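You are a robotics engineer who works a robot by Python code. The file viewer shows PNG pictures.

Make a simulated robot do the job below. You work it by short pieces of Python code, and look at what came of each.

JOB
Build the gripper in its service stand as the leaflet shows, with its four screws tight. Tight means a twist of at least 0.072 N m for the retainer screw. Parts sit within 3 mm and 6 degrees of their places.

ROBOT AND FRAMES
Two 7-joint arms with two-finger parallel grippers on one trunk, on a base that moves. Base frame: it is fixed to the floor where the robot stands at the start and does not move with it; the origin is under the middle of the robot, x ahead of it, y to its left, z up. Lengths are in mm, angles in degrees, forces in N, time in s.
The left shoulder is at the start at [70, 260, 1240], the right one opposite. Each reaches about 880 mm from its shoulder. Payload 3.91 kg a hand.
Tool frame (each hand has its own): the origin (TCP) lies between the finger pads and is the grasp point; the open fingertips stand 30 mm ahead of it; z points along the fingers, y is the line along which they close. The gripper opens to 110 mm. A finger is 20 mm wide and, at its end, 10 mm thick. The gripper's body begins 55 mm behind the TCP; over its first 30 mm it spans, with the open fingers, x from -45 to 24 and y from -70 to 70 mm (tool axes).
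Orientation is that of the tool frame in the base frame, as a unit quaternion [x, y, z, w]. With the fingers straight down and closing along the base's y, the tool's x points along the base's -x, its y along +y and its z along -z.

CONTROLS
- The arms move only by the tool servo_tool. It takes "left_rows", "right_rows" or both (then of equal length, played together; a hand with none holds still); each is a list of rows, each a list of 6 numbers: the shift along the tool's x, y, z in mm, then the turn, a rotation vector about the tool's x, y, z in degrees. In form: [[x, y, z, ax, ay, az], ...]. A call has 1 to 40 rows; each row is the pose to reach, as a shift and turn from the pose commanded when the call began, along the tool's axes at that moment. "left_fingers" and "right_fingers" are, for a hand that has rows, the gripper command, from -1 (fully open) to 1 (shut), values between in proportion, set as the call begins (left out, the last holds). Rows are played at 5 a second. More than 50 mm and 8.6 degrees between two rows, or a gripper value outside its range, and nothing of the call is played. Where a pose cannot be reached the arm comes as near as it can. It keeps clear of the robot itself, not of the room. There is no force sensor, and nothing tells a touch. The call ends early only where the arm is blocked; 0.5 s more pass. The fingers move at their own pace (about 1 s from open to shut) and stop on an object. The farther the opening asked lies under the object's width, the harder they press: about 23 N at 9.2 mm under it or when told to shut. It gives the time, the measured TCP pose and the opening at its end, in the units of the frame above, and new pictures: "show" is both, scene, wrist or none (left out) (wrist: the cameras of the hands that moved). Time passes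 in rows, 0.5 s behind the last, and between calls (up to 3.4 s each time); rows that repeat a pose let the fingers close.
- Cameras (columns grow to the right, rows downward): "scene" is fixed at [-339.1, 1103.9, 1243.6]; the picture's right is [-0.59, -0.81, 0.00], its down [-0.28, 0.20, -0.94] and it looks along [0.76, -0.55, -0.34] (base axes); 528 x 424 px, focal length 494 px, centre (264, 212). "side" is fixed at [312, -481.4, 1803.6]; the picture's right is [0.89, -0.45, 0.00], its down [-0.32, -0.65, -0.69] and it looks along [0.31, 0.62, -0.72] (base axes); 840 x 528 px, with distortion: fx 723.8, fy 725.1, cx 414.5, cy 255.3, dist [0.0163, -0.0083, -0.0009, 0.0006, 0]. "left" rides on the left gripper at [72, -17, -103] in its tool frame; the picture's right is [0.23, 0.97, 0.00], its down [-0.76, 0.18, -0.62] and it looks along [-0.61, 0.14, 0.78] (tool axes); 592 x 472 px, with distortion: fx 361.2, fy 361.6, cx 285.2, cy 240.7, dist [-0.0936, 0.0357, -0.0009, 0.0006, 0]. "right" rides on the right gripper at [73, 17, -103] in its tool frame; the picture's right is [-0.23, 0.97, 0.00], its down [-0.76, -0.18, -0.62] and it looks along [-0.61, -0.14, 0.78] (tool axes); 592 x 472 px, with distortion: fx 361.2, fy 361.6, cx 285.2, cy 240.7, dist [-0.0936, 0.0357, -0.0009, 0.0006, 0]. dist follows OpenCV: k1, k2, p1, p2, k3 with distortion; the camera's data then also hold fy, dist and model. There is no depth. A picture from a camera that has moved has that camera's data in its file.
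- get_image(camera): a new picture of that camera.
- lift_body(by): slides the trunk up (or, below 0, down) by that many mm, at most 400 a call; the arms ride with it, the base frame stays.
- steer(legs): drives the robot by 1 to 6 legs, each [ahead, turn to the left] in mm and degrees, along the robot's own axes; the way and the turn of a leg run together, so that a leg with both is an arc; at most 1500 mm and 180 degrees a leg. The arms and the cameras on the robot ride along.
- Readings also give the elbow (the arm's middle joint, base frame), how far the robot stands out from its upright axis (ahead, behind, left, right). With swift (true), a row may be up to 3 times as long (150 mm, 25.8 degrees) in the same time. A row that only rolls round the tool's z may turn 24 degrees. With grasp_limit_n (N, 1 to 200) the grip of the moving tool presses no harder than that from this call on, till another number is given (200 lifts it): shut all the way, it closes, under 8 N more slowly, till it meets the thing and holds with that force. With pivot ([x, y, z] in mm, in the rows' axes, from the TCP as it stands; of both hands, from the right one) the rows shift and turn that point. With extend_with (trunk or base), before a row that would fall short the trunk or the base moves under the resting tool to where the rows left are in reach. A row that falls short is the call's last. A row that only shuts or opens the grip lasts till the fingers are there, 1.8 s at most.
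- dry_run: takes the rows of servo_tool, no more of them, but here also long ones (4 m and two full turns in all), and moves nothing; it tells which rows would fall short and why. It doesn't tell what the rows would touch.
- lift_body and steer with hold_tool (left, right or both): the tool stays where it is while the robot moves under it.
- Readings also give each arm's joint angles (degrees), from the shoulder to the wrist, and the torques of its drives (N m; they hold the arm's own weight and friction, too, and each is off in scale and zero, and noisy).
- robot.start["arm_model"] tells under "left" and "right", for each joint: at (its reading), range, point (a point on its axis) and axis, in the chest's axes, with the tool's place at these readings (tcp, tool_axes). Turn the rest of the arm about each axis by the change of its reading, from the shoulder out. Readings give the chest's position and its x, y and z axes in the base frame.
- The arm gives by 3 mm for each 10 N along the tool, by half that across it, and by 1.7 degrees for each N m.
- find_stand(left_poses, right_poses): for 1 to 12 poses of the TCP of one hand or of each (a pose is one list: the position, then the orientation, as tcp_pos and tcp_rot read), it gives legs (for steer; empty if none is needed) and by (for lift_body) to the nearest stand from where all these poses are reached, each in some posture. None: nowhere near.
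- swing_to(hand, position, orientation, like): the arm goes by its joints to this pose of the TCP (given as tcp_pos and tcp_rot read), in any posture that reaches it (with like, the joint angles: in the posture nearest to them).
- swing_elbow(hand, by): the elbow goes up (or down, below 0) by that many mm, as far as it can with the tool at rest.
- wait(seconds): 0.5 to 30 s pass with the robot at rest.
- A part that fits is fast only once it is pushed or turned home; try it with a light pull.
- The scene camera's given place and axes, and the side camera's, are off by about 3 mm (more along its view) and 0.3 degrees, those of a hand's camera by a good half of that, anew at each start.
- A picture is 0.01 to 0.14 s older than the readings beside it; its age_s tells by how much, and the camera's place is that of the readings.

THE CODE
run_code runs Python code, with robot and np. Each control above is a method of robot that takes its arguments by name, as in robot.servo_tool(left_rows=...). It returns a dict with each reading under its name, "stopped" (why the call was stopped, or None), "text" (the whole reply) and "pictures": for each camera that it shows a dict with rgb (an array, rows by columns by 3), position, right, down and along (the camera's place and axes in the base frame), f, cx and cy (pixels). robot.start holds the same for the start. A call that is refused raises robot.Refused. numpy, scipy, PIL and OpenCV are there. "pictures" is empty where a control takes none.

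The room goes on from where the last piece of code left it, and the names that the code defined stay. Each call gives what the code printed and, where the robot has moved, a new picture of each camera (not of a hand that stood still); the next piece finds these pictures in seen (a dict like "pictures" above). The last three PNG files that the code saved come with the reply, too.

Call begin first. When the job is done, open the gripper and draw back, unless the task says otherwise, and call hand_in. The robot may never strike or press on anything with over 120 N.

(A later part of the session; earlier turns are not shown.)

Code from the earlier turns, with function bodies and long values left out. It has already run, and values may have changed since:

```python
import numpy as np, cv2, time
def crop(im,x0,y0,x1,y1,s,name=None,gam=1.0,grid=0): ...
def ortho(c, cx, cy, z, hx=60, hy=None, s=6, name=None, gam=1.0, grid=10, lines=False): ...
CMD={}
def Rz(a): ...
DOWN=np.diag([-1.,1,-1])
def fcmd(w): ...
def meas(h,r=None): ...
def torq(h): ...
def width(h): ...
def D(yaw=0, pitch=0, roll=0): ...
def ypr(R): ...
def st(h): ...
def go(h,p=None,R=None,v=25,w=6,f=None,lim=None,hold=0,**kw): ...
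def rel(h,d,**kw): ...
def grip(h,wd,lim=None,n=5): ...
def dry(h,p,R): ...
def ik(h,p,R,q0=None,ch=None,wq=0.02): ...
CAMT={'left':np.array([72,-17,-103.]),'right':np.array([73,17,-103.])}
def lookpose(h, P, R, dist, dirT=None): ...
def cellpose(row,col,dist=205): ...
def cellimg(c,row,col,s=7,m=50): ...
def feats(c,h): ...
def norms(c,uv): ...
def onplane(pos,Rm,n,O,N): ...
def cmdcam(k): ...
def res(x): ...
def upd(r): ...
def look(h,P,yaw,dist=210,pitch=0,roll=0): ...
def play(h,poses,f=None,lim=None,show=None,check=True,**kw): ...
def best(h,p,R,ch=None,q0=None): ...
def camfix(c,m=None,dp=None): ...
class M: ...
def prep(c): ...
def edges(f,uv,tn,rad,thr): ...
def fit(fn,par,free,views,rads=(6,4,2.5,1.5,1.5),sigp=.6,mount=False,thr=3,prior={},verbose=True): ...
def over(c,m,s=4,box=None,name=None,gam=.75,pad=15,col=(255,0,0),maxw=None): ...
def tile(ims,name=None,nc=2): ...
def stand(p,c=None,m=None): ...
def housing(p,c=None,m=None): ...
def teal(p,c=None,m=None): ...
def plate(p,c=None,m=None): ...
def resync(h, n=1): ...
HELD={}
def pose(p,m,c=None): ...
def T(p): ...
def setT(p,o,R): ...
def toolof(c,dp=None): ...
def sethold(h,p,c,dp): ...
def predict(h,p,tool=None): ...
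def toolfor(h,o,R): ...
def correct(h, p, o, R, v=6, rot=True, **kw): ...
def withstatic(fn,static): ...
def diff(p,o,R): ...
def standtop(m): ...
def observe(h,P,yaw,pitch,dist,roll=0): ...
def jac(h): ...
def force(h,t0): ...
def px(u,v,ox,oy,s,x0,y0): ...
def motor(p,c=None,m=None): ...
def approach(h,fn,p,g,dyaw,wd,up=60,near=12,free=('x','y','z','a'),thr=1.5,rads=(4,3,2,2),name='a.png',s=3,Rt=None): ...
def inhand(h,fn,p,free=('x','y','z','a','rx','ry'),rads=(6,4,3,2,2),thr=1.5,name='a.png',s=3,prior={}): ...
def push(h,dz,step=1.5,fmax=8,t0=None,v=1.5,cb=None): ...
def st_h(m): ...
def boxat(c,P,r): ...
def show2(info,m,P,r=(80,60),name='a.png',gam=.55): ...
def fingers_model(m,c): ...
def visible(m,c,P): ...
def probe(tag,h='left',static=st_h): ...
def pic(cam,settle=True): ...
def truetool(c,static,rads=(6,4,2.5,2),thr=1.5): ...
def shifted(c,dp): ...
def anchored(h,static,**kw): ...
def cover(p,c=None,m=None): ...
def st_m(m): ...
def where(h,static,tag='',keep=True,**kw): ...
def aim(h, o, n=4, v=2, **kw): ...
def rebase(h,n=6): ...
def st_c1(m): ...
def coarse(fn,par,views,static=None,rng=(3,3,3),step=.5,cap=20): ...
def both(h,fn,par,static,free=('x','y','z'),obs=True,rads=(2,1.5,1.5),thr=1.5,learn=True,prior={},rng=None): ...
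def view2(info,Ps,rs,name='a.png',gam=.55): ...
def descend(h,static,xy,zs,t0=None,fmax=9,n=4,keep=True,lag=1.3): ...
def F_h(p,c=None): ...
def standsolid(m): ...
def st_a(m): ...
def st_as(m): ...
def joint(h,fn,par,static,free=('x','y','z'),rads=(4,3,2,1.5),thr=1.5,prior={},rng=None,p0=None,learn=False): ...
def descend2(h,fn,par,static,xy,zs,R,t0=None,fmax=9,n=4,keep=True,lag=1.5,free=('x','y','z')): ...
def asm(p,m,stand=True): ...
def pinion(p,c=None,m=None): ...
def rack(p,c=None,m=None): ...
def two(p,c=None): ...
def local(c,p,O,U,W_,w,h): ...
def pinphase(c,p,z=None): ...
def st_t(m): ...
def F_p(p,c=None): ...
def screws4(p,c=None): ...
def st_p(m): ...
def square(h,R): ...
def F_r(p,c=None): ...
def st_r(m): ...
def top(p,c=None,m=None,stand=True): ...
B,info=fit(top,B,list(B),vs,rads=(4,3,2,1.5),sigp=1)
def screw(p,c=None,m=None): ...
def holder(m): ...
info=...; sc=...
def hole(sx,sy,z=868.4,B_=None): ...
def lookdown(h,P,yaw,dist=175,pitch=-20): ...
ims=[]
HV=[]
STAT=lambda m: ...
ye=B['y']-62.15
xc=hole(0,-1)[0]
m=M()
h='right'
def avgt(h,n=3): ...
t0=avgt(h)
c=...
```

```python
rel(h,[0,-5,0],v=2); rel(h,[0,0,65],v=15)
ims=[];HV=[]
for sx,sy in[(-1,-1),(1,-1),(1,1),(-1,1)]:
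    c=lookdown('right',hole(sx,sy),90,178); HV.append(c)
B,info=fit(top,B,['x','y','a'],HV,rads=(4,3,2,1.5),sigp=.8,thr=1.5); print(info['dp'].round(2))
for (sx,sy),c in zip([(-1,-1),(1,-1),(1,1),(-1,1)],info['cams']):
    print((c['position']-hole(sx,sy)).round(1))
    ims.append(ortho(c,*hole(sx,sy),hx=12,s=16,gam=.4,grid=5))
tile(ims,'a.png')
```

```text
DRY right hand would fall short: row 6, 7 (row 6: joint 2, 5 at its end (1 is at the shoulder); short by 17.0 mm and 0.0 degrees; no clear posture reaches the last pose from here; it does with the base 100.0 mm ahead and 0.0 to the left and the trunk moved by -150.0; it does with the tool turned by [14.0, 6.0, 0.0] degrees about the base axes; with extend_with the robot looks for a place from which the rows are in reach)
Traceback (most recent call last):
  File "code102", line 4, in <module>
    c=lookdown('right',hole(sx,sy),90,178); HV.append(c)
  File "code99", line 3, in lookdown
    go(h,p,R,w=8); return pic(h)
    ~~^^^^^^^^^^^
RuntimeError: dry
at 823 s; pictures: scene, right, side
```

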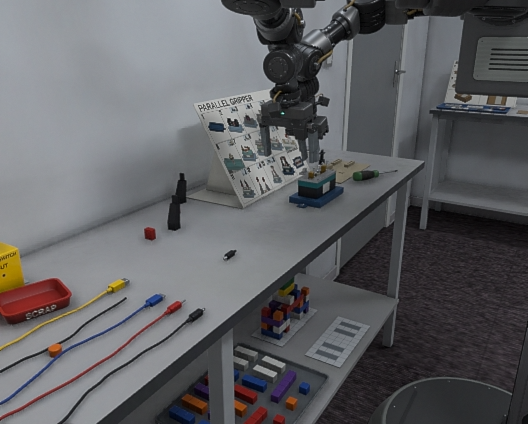

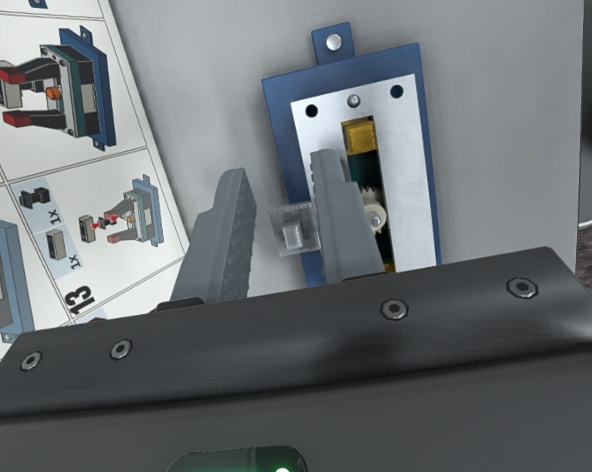

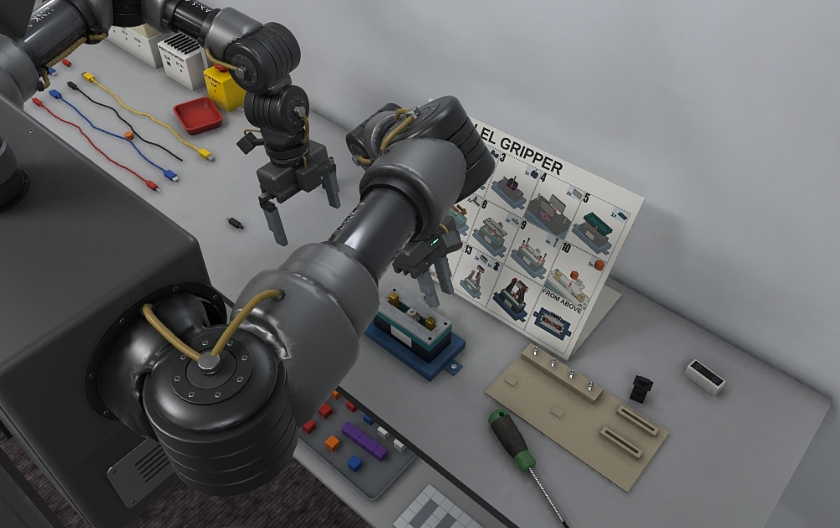

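```python
go('right',[720,-250,960],D(90),w=8)
for sx,sy in[(1,1),(-1,1)]:
    c=lookdown('left',hole(sx,sy),-90,178); HV.append(c); st('left')
B,info=fit(top,B,['x','y','a'],HV,rads=(4,3,2,1.5),sigp=.8,thr=1.5); print(info['dp'].round(2))
ims=[]
for (sx,sy),c in zip([(-1,-1),(1,-1),(1,1),(-1,1)],info['cams']):
    print((c['position']-hole(sx,sy)).round(1))
    ims.append(ortho(c,*hole(sx,sy),hx=12,s=16,gam=.4,grid=5))
tile(ims,'a.png')
```

```text
DRY left hand would fall short: row 9, 10, 11 (row 9: joint 2, 5 at its end (1 is at the shoulder); short by 3.0 mm and 0.0 degrees; no clear posture reaches the last pose from here; it does with the base 100.0 mm ahead and 0.0 to the left and the trunk moved by -150.0; it does with the tool turned by [5.0, -13.0, -5.0] degrees about the base axes; with extend_with the robot looks for a place from which the rows are in reach)
Traceback (most recent call last):
  File "code103", line 3, in <module>
    c=lookdown('left',hole(sx,sy),-90,178); HV.append(c); st('left')
  File "code99", line 3, in lookdown
    go(h,p,R,w=8); return pic(h)
    ~~^^^^^^^^^^^
RuntimeError: dry
at 825 s; pictures: scene, right, side
```

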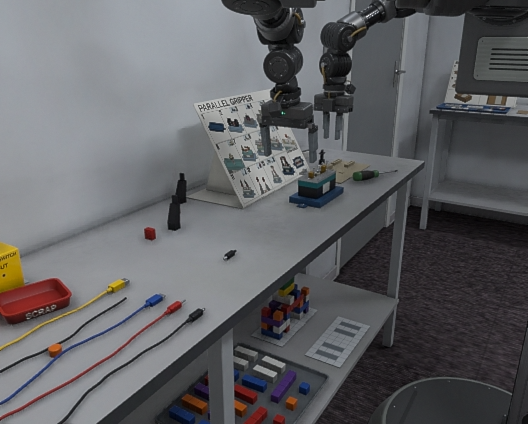

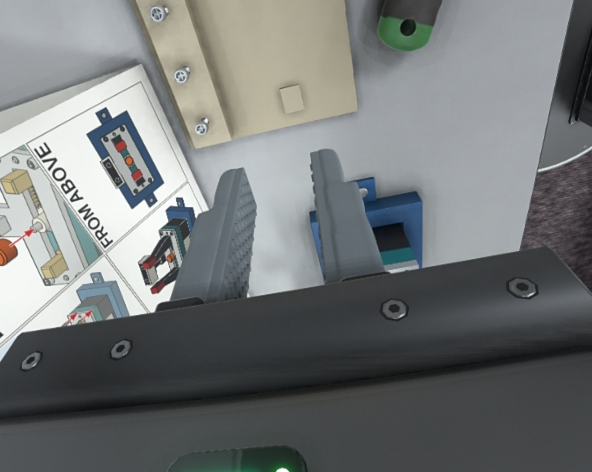

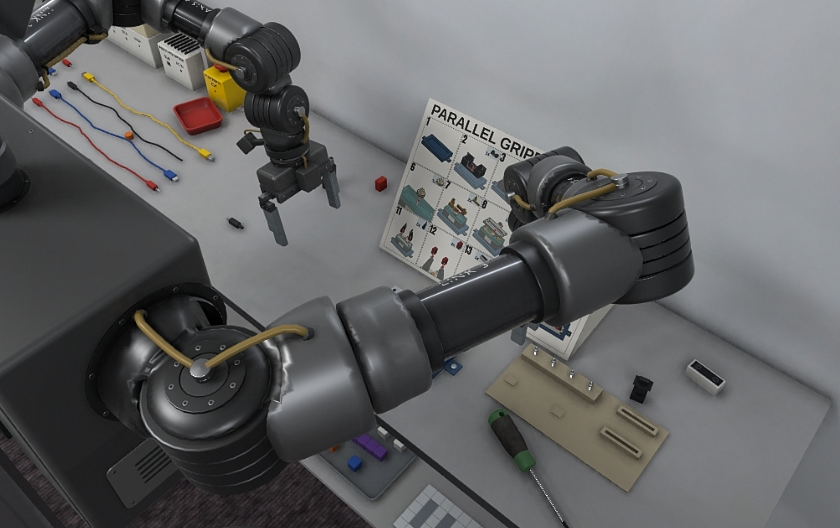

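```python
for sx,sy in[(-1,1),(1,1)]:
    c=lookdown('left',hole(sx,sy),-90,172,-11); HV.append(c); st('left')
B,info=fit(top,B,['x','y','a'],HV,rads=(4,3,2,1.5),sigp=.8,thr=1.5); print(info['dp'].round(2))
ims=[]
for (sx,sy),c in zip([(-1,-1),(1,-1),(-1,1),(1,1)],info['cams']):
    print((c['position']-hole(sx,sy)).round(1))
    ims.append(ortho(c,*hole(sx,sy),hx=12,s=16,gam=.4,grid=5))
tile(ims,'a.png')
```

```text
left p [670.9 -58.4 926.9] ypr [-89.9 -11.1   0.1] w 109.9 | err [0.1 0.5 1.1] [ 0.1 -0.1  0.1] q [  82.  -24. -111.   47.  -82.    3.   72.] stop None
DRY left hand would fall short: row 1, 2 (row 1: joint 2, 5 at its end (1 is at the shoulder); short by 18.0 mm and 0.0 degrees; no clear posture reaches the last pose from here; it does with the base 100.0 mm ahead and 0.0 to the left; it does with the tool turned by [6.0, -14.0, -3.0] degrees about the base axes; with extend_with the robot looks for a place from which the rows are in reach)
Traceback (most recent call last):
  File "code104", line 2, in <module>
    c=lookdown('left',hole(sx,sy),-90,172,-11); HV.append(c); st('left')
  File "code99", line 3, in lookdown
    go(h,p,R,w=8); return pic(h)
    ~~^^^^^^^^^^^
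RuntimeError: dry
at 829 s; pictures: scene, left, side
```

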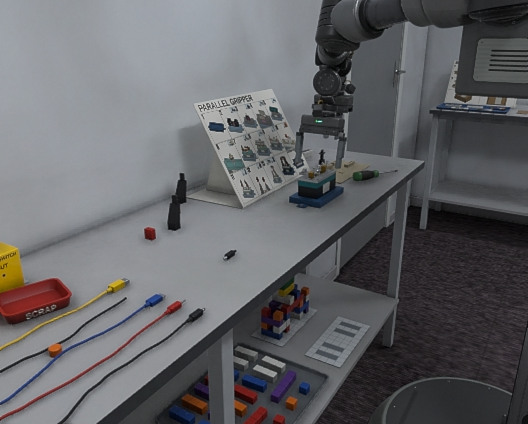

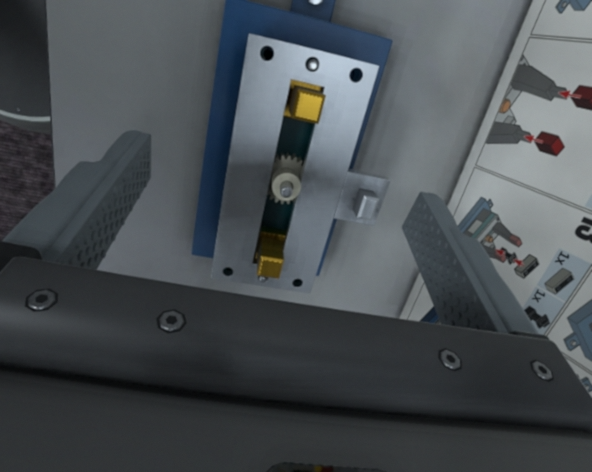

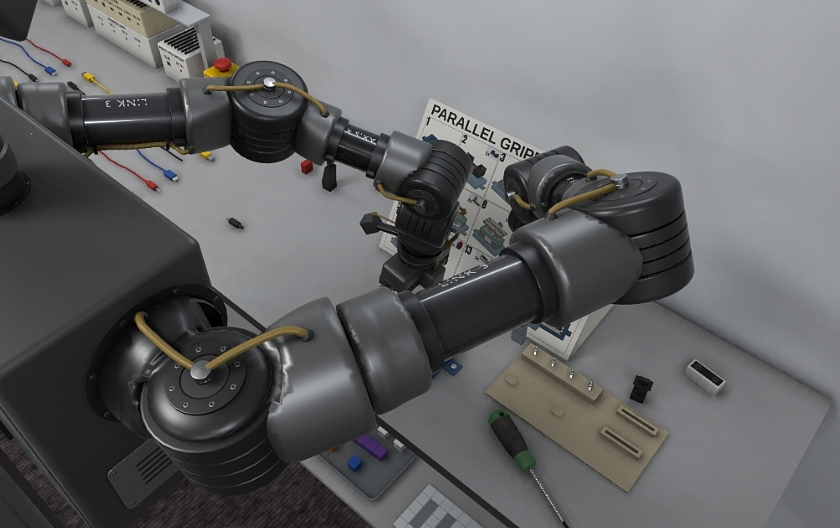

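```python
B,info=fit(top,B,['x','y','a'],HV,rads=(4,3,2,1.5),sigp=.8,thr=1.5); print(info['dp'].round(2))
ims=[]
for (sx,sy),c in zip([(-1,-1),(1,-1),(-1,1),(1,1)],info['cams']+info['cams'][-1:]):
    print((c['position']-hole(sx,sy)).round(1))
    ims.append(ortho(c,*hole(sx,sy),hx=12,s=16,gam=.4,grid=5))
tile(ims,'a.png')
go('left',[650,120,980],D(-70,15),w=8)
```

```text
x=674.35(0.09) y=-62.63(0.09) a=0.58(0.06) | n 793 med 0.31
[[-0.38 -0.24  0.07]
 [ 0.19  0.53 -0.45]
 [ 0.08 -0.61 -1.11]]
[ -1.4   1.1 179.6]
[ -1.1   2.2 180.4]
[  0.3  -0.  171.6]
[-39.8  -0.5 171.6]
at 831 s; pictures: scene, left, side, a.png
```

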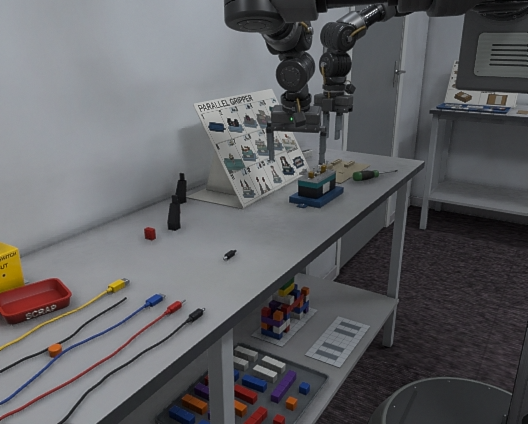

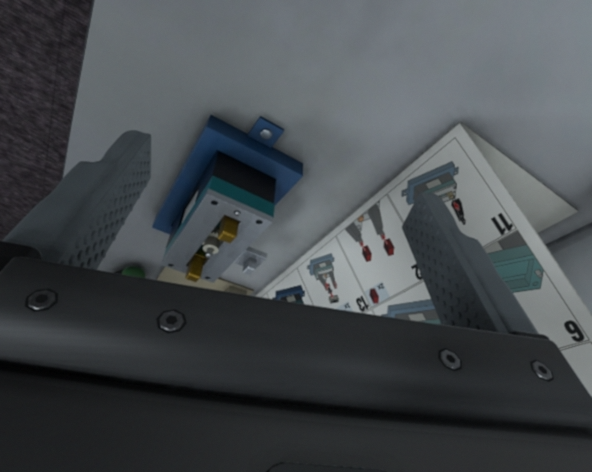

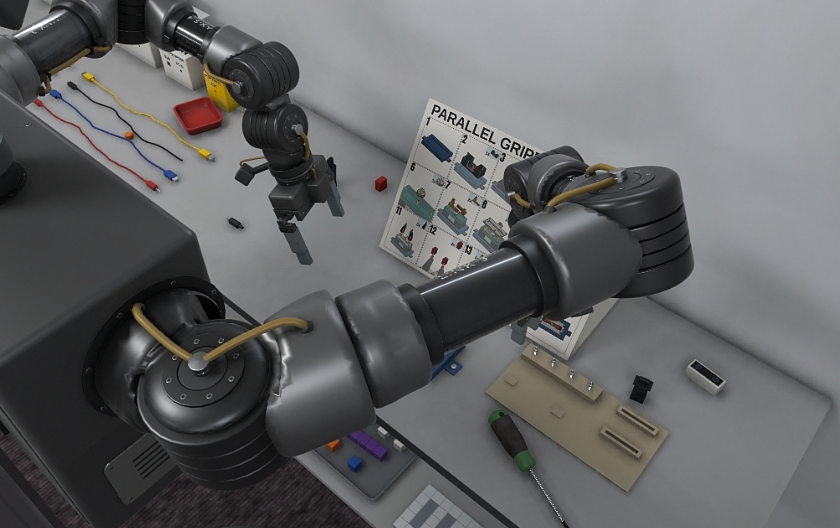

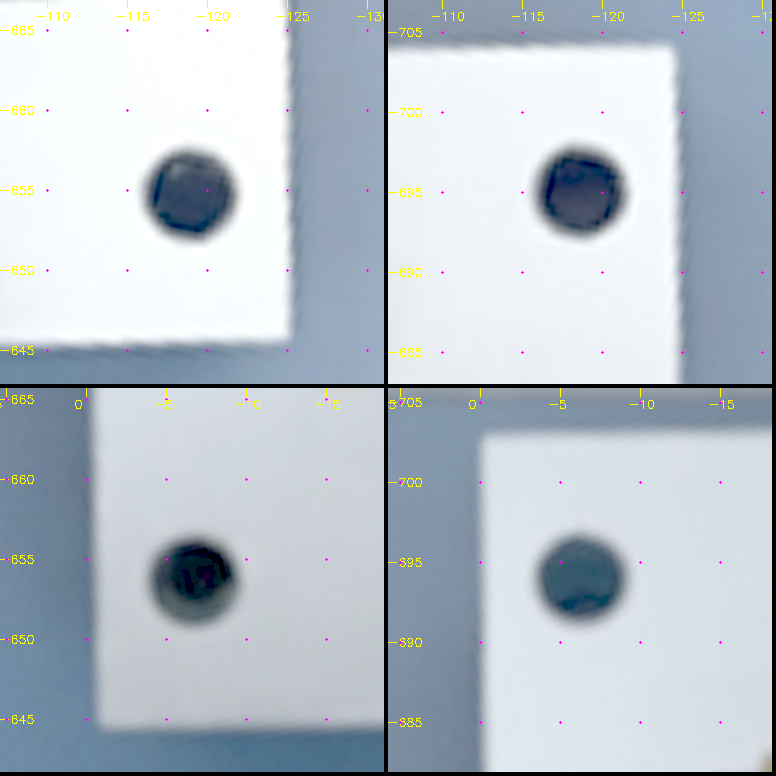

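```python
h='left'
P=np.array([B['x'],B['y'],0])+Rz(B['a'])@[0,50,0]
go(h,[P[0],P[1],930],D(-90+B['a']),f=fcmd(74),w=8); st(h)
go(h,[P[0],P[1],895],v=12); c=anchored(h,STAT); b=c['tool'][0]-CMD[h][0]; print(b.round(2),ypr(c['tool'][1]).round(2))
go(h,[P[0]+.3-b[0],P[1]-b[1],866-b[2]],v=8); c=anchored(h,STAT); print(c['tool'][0].round(2),ypr(c['tool'][1]).round(2),P)
m=M();STAT(m)
over(c,m,3,box=[130,60,450,300],name='a.png',gam=.55);
```

```text
left p [674.  -12.9 930.8] ypr [-89.1  -0.   -0.2] w 74.0 | err [ 0.2 -0.3  0.8] [0.  0.2 0.3] q [  85.   -6. -111.   72.  -69.    2.   80.] stop None
[-0.5  -0.9  -0.02] [-89.27   0.05  -0.13]
[673.77 -11.83 866.78] [-89.26   0.03  -0.15] [673.84274212 -12.63572725   0.        ]
at 837 s; pictures: scene, left, side, a.png
```

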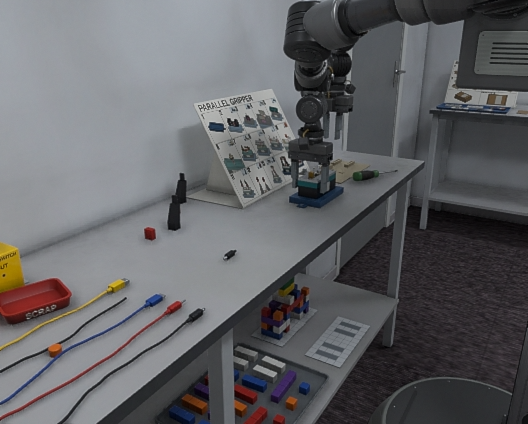

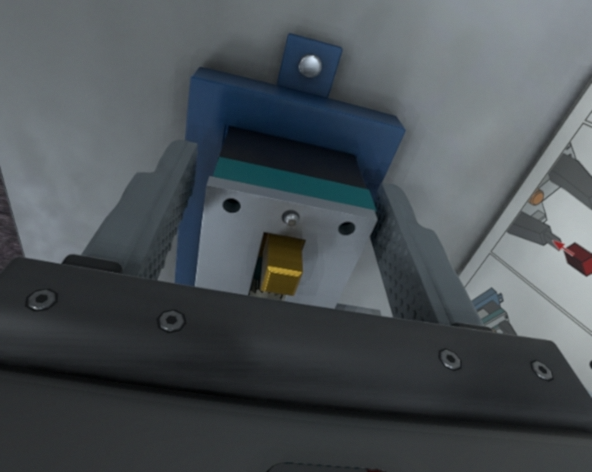

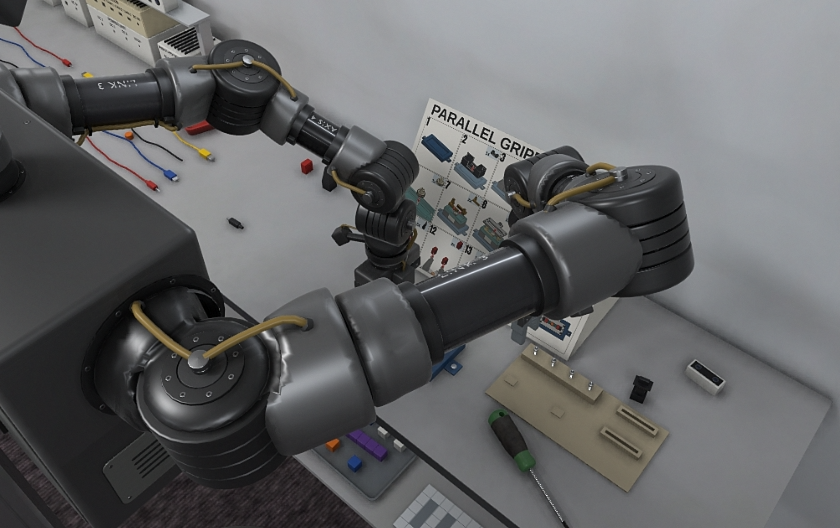

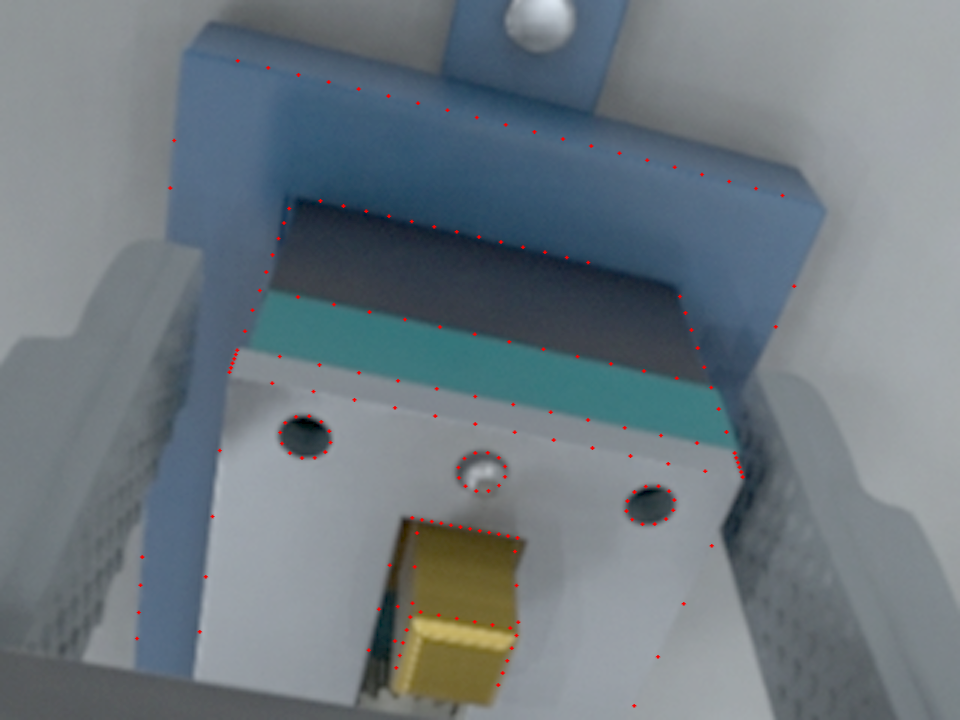

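```python
rel(h,[.7,0,0],v=1); grip(h,62); t0=avgt(h); r=grip(h,0,lim=7,n=8); print(width(h),force(h,t0).round(1))
c1=pic(h)
grip(h,74,n=4); c2=anchored(h,standtop)
tile([crop(c1,180,110,410,260,4,gam=.55),crop(c2,180,110,410,260,4,gam=.55)],'a.png',nc=1)
```

```text
58.3 [-0.6  0.5  0.9]
at 845 s; pictures: scene, side, a.png
```

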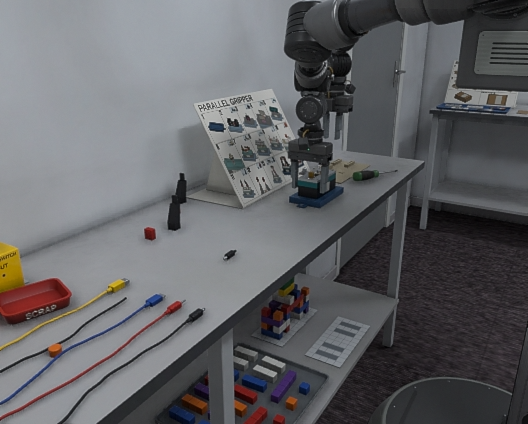

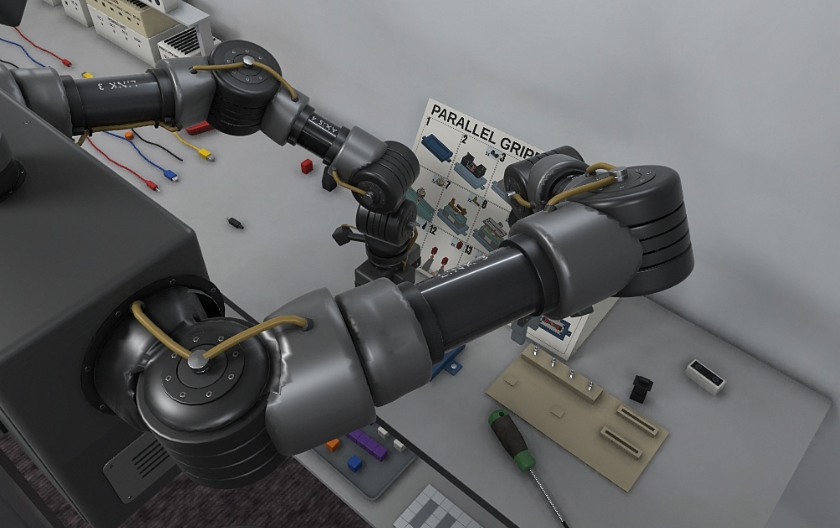

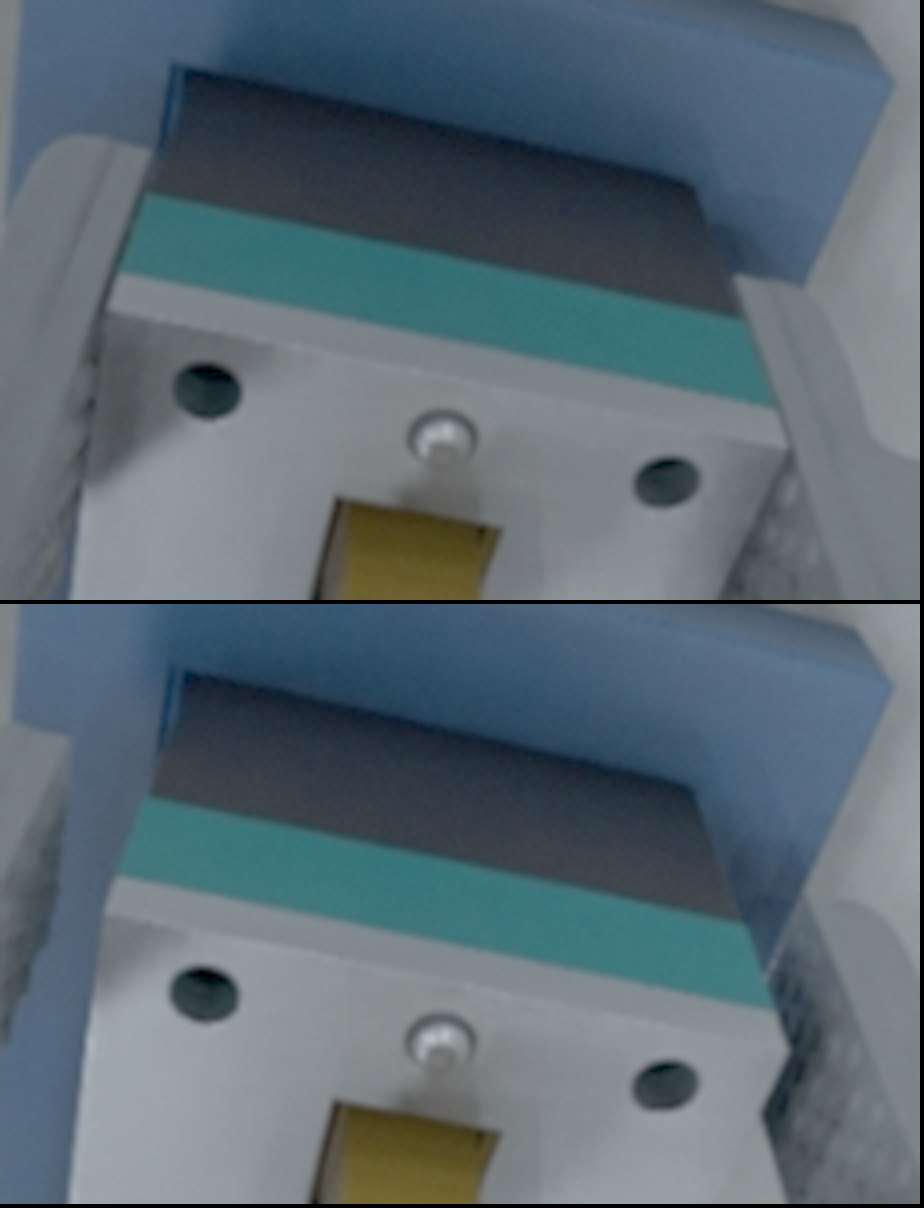

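```python
go('left',CMD['left'][0]+[0,0,60],v=15,lim=200)
HV=[lookdown('left',hole(-1,1),-90,172,-11)]
go('left',[650,120,980],D(-70,15),w=8)
for sx,sy in[(-1,-1),(1,-1)]: HV.append(lookdown('right',hole(sx,sy),90,178))
B,info=fit(top,B,['x','y','a','fy','by','fx','bx'],HV,rads=(4,3,2,1.5),sigp=.8,thr=1.5); print(info['dp'].round(2))
ims=[]
for (sx,sy),c in zip([(-1,1),(-1,-1),(1,-1)],info['cams']):
    print((c['position']-hole(sx,sy)).round(1))
    ims.append(ortho(c,*hole(sx,sy),hx=10,s=16,gam=.4,grid=5))
tile(ims,'a.png',nc=3)
go('right',[777,-260,930],D(90),f=fcmd(20),w=8)
```

```text
x=674.99(0.09) y=-63.02(0.09) a=0.21(0.06) fy=41.22(0.14) by=-39.91(0.12) fx=-0.06(0.19) bx=0.33(0.10) | n 782 med 0.25
[[ 0.18 -1.38 -0.59]
 [-0.12  0.69  0.39]
 [ 0.47  0.6  -0.72]]
[ -2.4  -0.7 172.6]
[ -1.8   0.2 180.4]
[ -0.6   1.2 180.5]
at 857 s; pictures: scene, right, left, side, a.png
```

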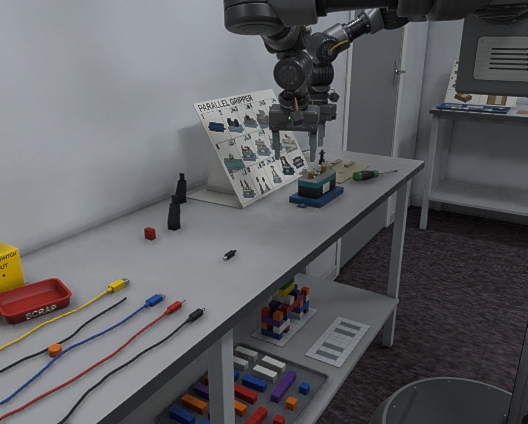

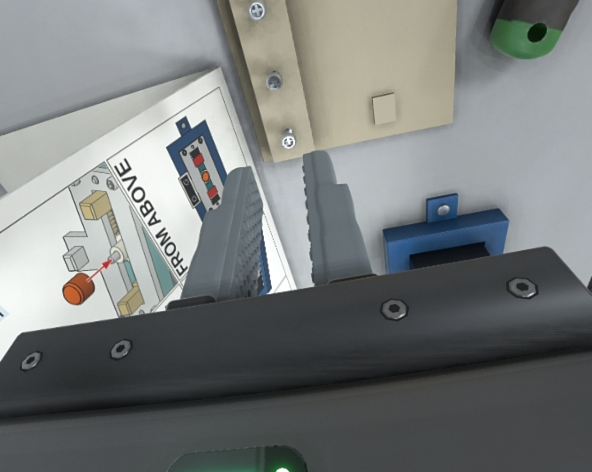

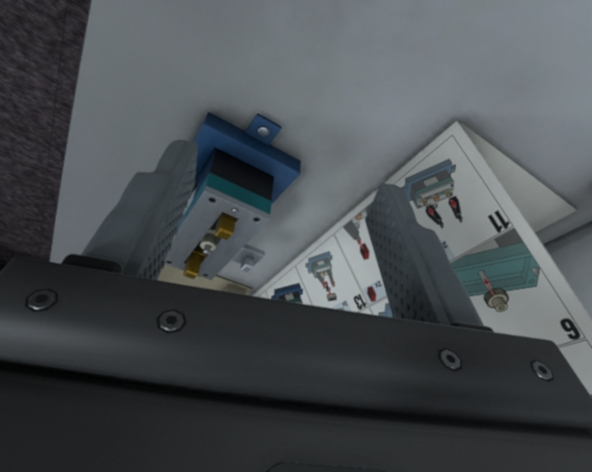

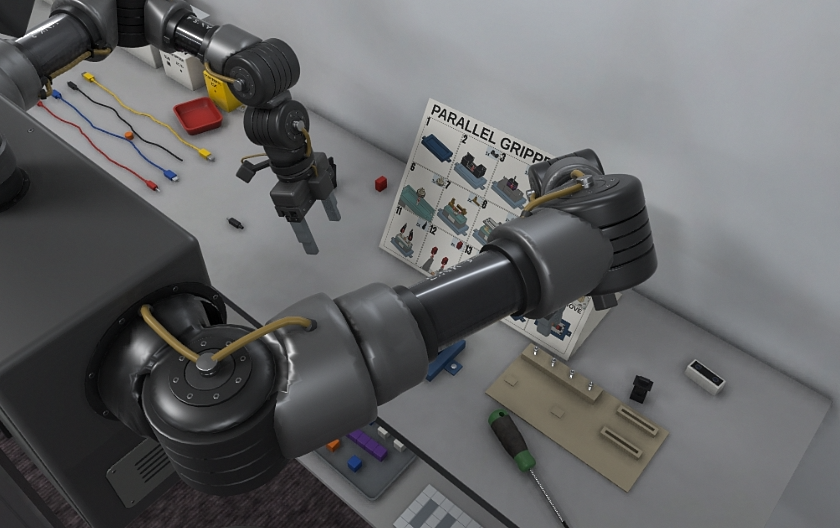

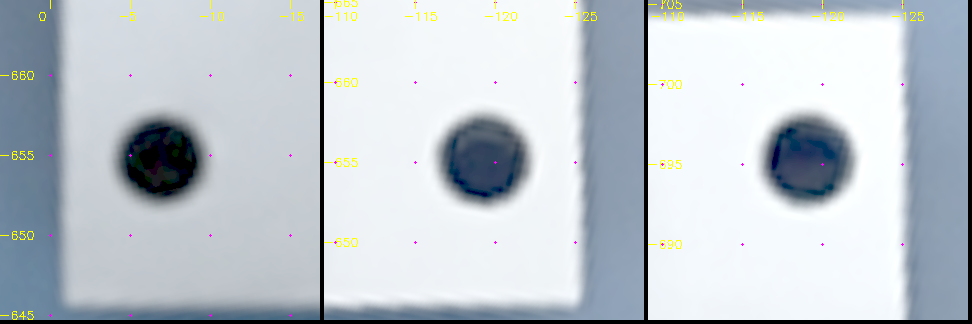

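```python
h='right'
def scr(p,c=None,m=None):
    m=m or M(); pose(p,m)
    m.cyl(0,0,p['hr'],-p['hh'],-1.4,n=20,top=False,ns=4); m.circ(0,0,p['rr'],0,20); m.cyl(0,0,3.6,-1.4,-.2,top=False,bottom=False,ns=0)
    m.cyl(0,0,p['sr'],-p['hh']-p['len'],-p['hh'],top=False,bottom=bool(p.get('tip')),ns=10,n=12); return m
s1=dict(sc,x=777,y=-245.5,len=11,rx=0,ry=0,tip=0)
go(h,[777,-245.5,872],D(90),v=15); st(h)
c=pic(h); s1=coarse(scr,s1,[c],None,(4,4,0)); s1,info=fit(scr,s1,['x','y'],[c],rads=(2,1.5,1.5),thr=1.5,sigp=.01)
over(info['cams'][0],scr(s1),10,name='a.png',gam=.7,pad=25); print(c['tool'][0].round(2))
```

```text
right p [ 776.5 -245.   873.3] ypr [90.3 -0.1 -0.1] w 20.0 | err [-0.5  0.5  1.3] [-0.1 -0.1  0.3] q [  84.   17. -125.   62.  -55.   11.   50.] stop None
  coarse [-1. -2.  0.]
x=776.25(0.11) y=-247.04(0.16) | n 45 med 0.22
[ 777.05 -245.23  874.1 ]
at 859 s; pictures: scene, right, side, a.png
```

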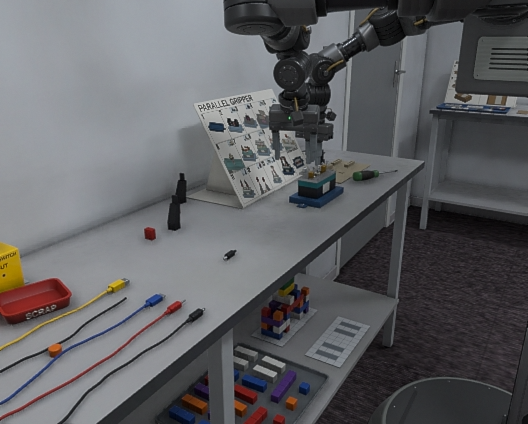

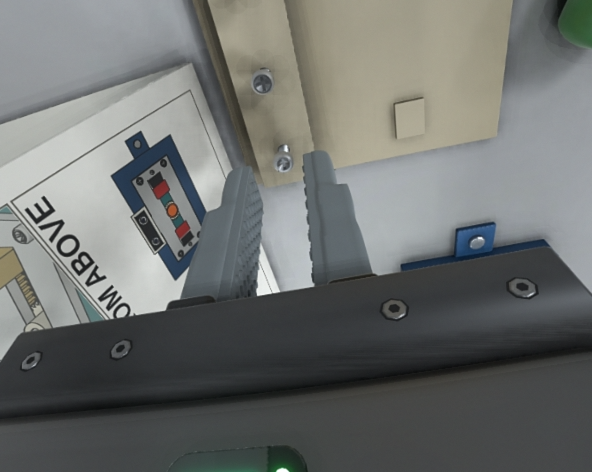

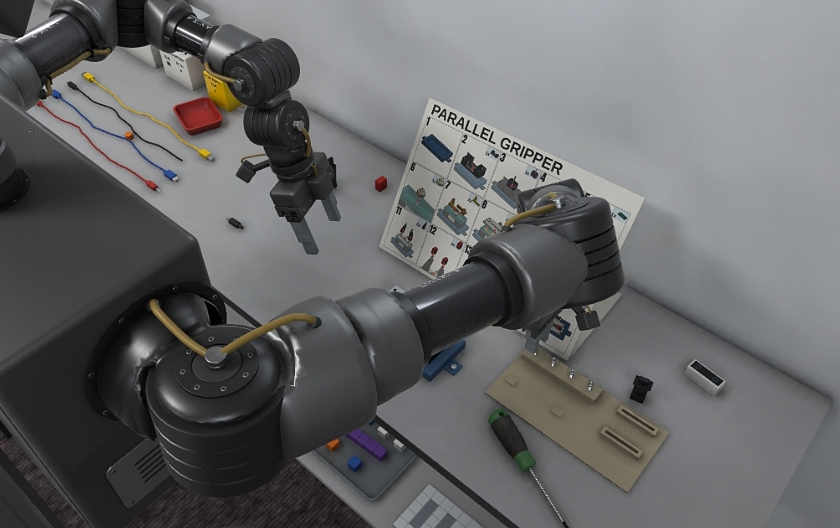

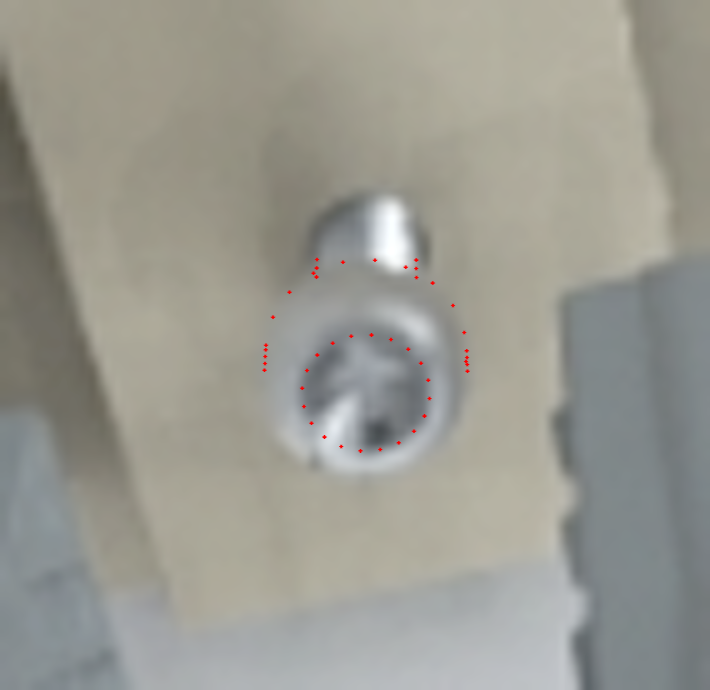

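```python
d=np.array([s1['x'],s1['y'],s1['z']+24.5])-c['tool'][0]; print(d)
rel(h,d,v=6); c=pic(h); s2=coarse(scr,s1,[c],None,(3,3,0)); s2,info=fit(scr,s2,['x','y'],[c],rads=(2,1.5,1.5),thr=1.5,sigp=.01)
print('rel',(np.array([s2['x'],s2['y'],s2['z']])-c['tool'][0]).round(2))
im1=over(info['cams'][0],scr(s2),8,box=[240,125,330,215],gam=.7)
grip(h,0,n=5); print(width(h)); c=pic(h)
tile([im1,crop(c,240,125,330,215,8,gam=.7)],'a.png')
```

```text
[ -0.79706967  -1.81350116 -17.928978  ]
  coarse [1. 0. 0.]
x=777.32(0.10) y=-246.95(0.17) | n 46 med 0.20
rel [  0.47  -0.59 -23.89]
7.9
at 863 s; pictures: scene, right, side, a.png
```

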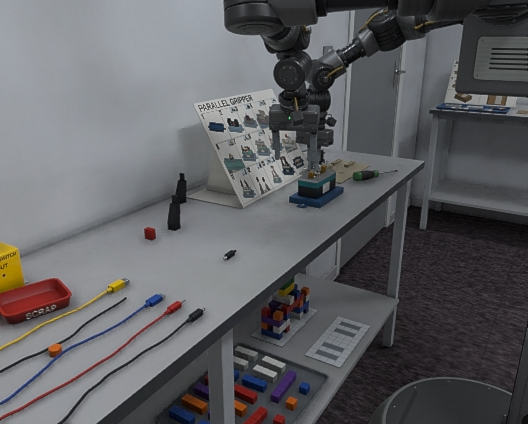

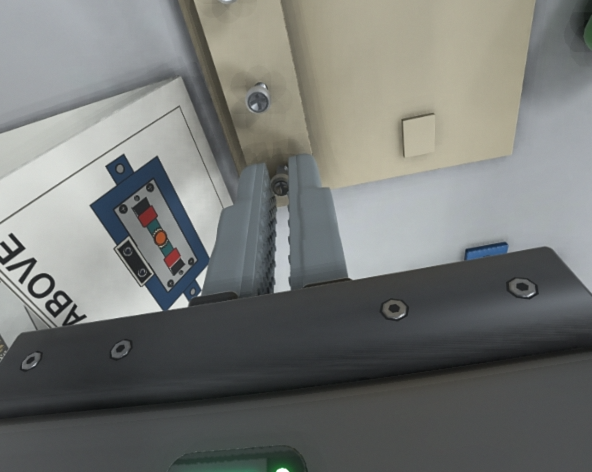

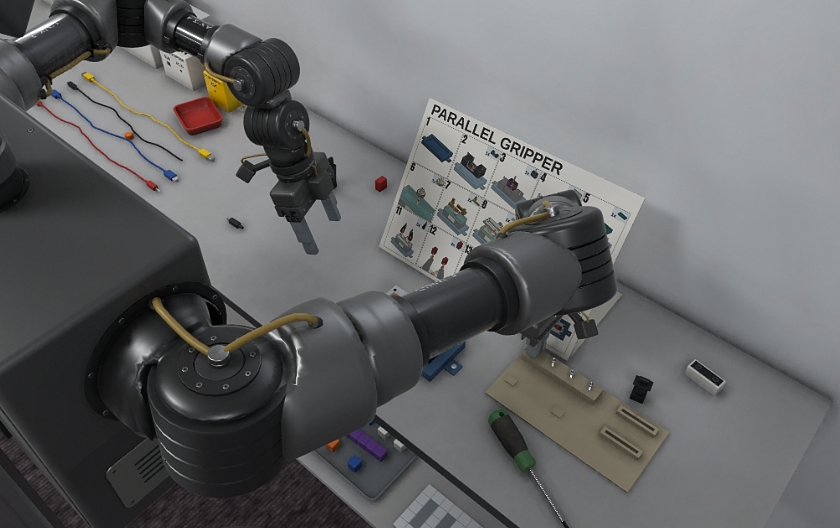

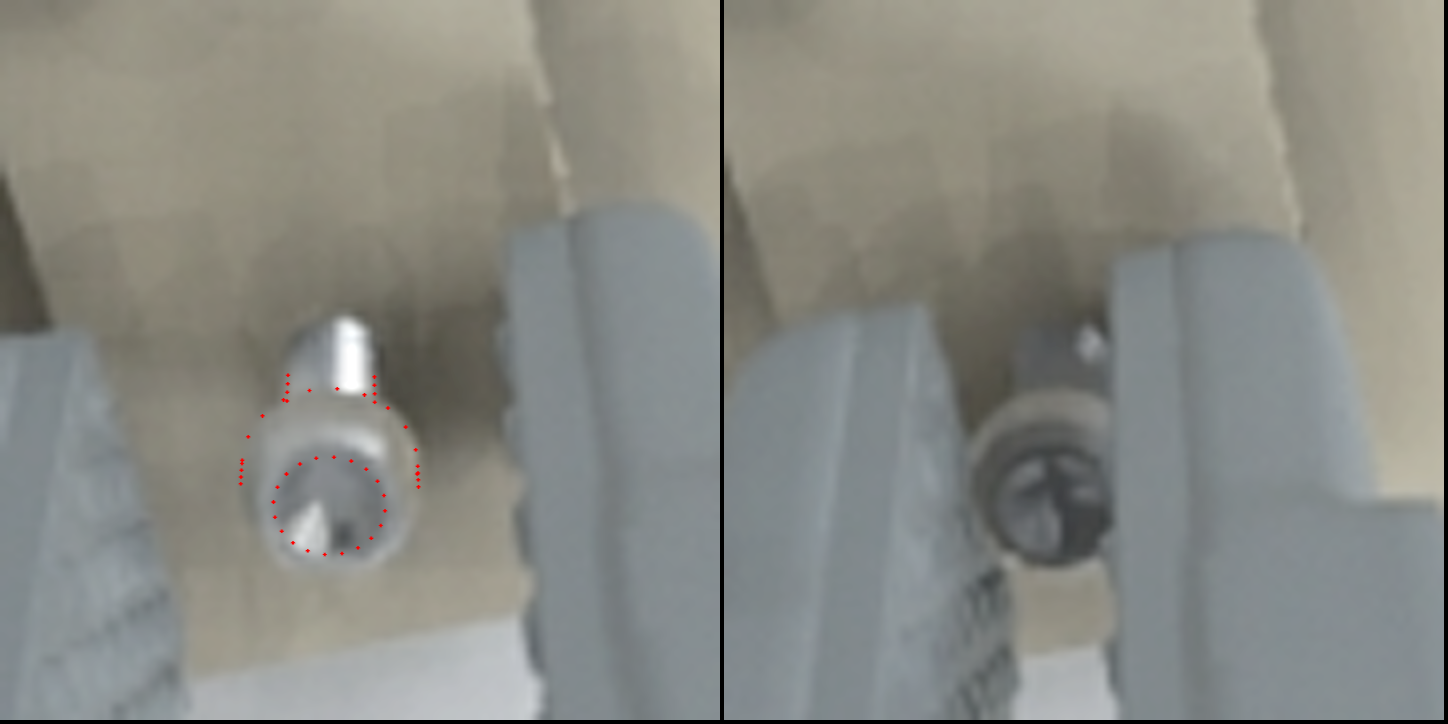

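```python
HELD[h]=(np.array([0.5,0,24.]),DOWN.T@np.eye(3))
t0=avgt(h,2); rel(h,[0,0,6],v=2); print(force(h,t0).round(1)); rel(h,[0,0,25],v=4); rel(h,[0,0,45],v=15)
c0=pic(h); print(width(h))
H1=hole(-1,-1)
go(h,[690,-170,945],D(180),w=8); go(h,[H1[0],H1[1],935],v=15); st(h)
for yaw,pit,dist in[(-45,50,215),(-55,45,215),(-35,50,215),(-45,55,200)]:
    R=D(yaw,pit); p=lookpose('left',H1+[0,0,8],R,dist); print(yaw,pit,dist,p.round(0),(p+R@[0,0,30]).round(0),(p+R@CAMT['left']).round(0),dry('left',p,R)[:120])
crop(c0,240,105,330,215,8,gam=.7,name='a.png');
```

```text
[-0.3  0.1 -0.7]
7.9
right p [ 653.5 -119.9  937.4] ypr [179.9  -0.1  -0.1] w 7.9 | err [-1.6 -0.6  2.4] [ 0.1 -0.1 -0.1] q [  95.   12. -124.  100.  -57.   -0.   -4.] stop None
-45 50 215 [598. -69. 939.] [614. -85. 920.] [498.   8. 950.] every row is in reach
-55 45 215 [611. -65. 945.] [623. -82. 924.] [526.  27. 967.] every row is in reach
-35 50 215 [590. -80. 939.] [609. -93. 920.] [478. -22. 950.] every row is in reach
-45 55 200 [606. -74. 928.] [623. -92. 911.] [505.   2. 928.] every row is in reach
at 874 s; pictures: scene, right, side, a.png
```

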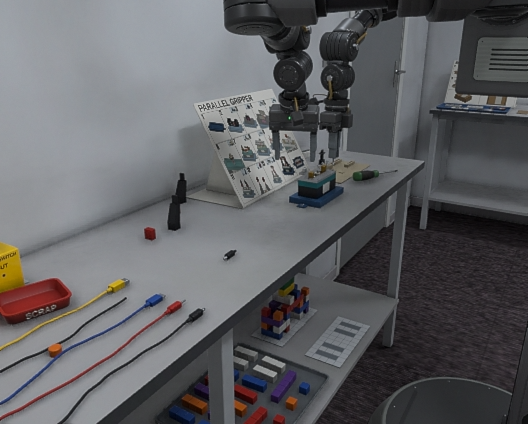

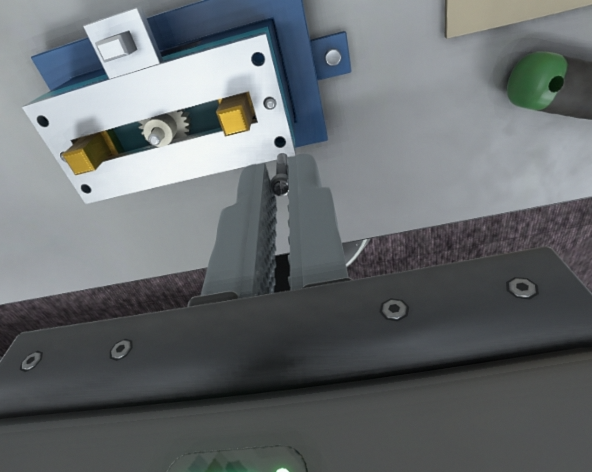

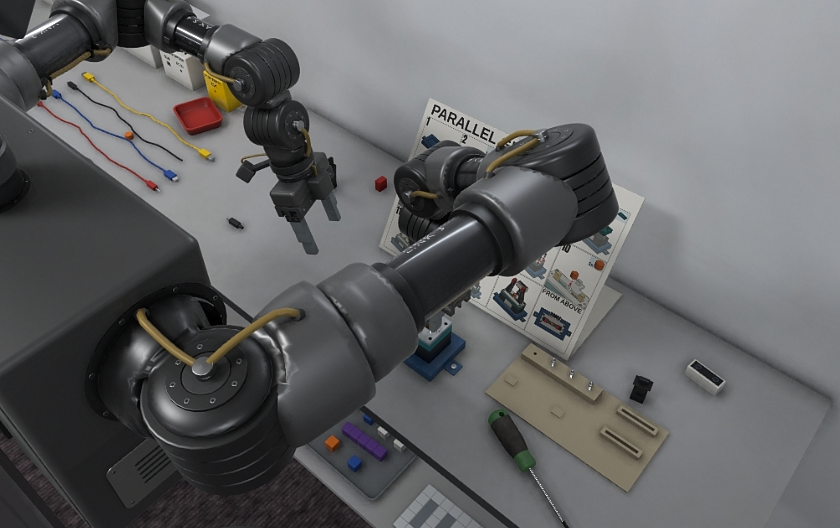

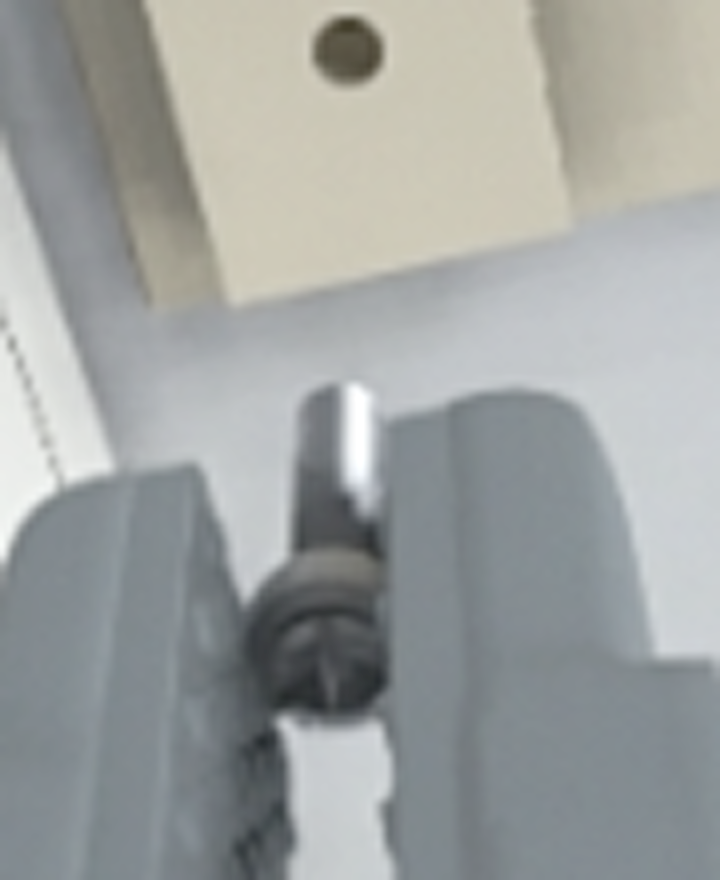

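```python
go('left',f=fcmd(80))
observe('left',H1+[0,0,8],-60,50,245)
go(h,[H1[0]+1,H1[1],928],v=5)
s3=dict(sc,len=26,tip=1,rx=0,ry=0,a=0)
HELD[h]=(np.array([0.5,0,24.]),D(180).T@np.eye(3))
p,info=both(h,scr,s3,STAT,free=('x','y','z','rx','ry','len'),rng=(2,2,2),rads=(3,2,1.5,1.5))
view2(info,[T(p)[0]-[0,0,22]]*2,(45,42)); print(info['bias'])
```

```text
left p [594.5 -35.8 950. ] ypr [-59.9  50.    0.1] w 80.0 | err [-1.9 -2.6  0.8] [ 0.1 -0.   0.2] q [ 60.  24. -97. 116. -20. -44.  79.] stop None
  coarse [1. 0. 2.]
x=655.28(1.18) y=-119.95(0.41) z=906.01(2.17) rx=-0.92(1.08) ry=-1.67(2.95) len=22.80(2.22) | n 873 med 0.33
held [ 0.55 -0.36 23.69]
[-1.43668902 -1.03782269  1.70703319]
at 878 s; pictures: scene, right, left, side, a.png
```

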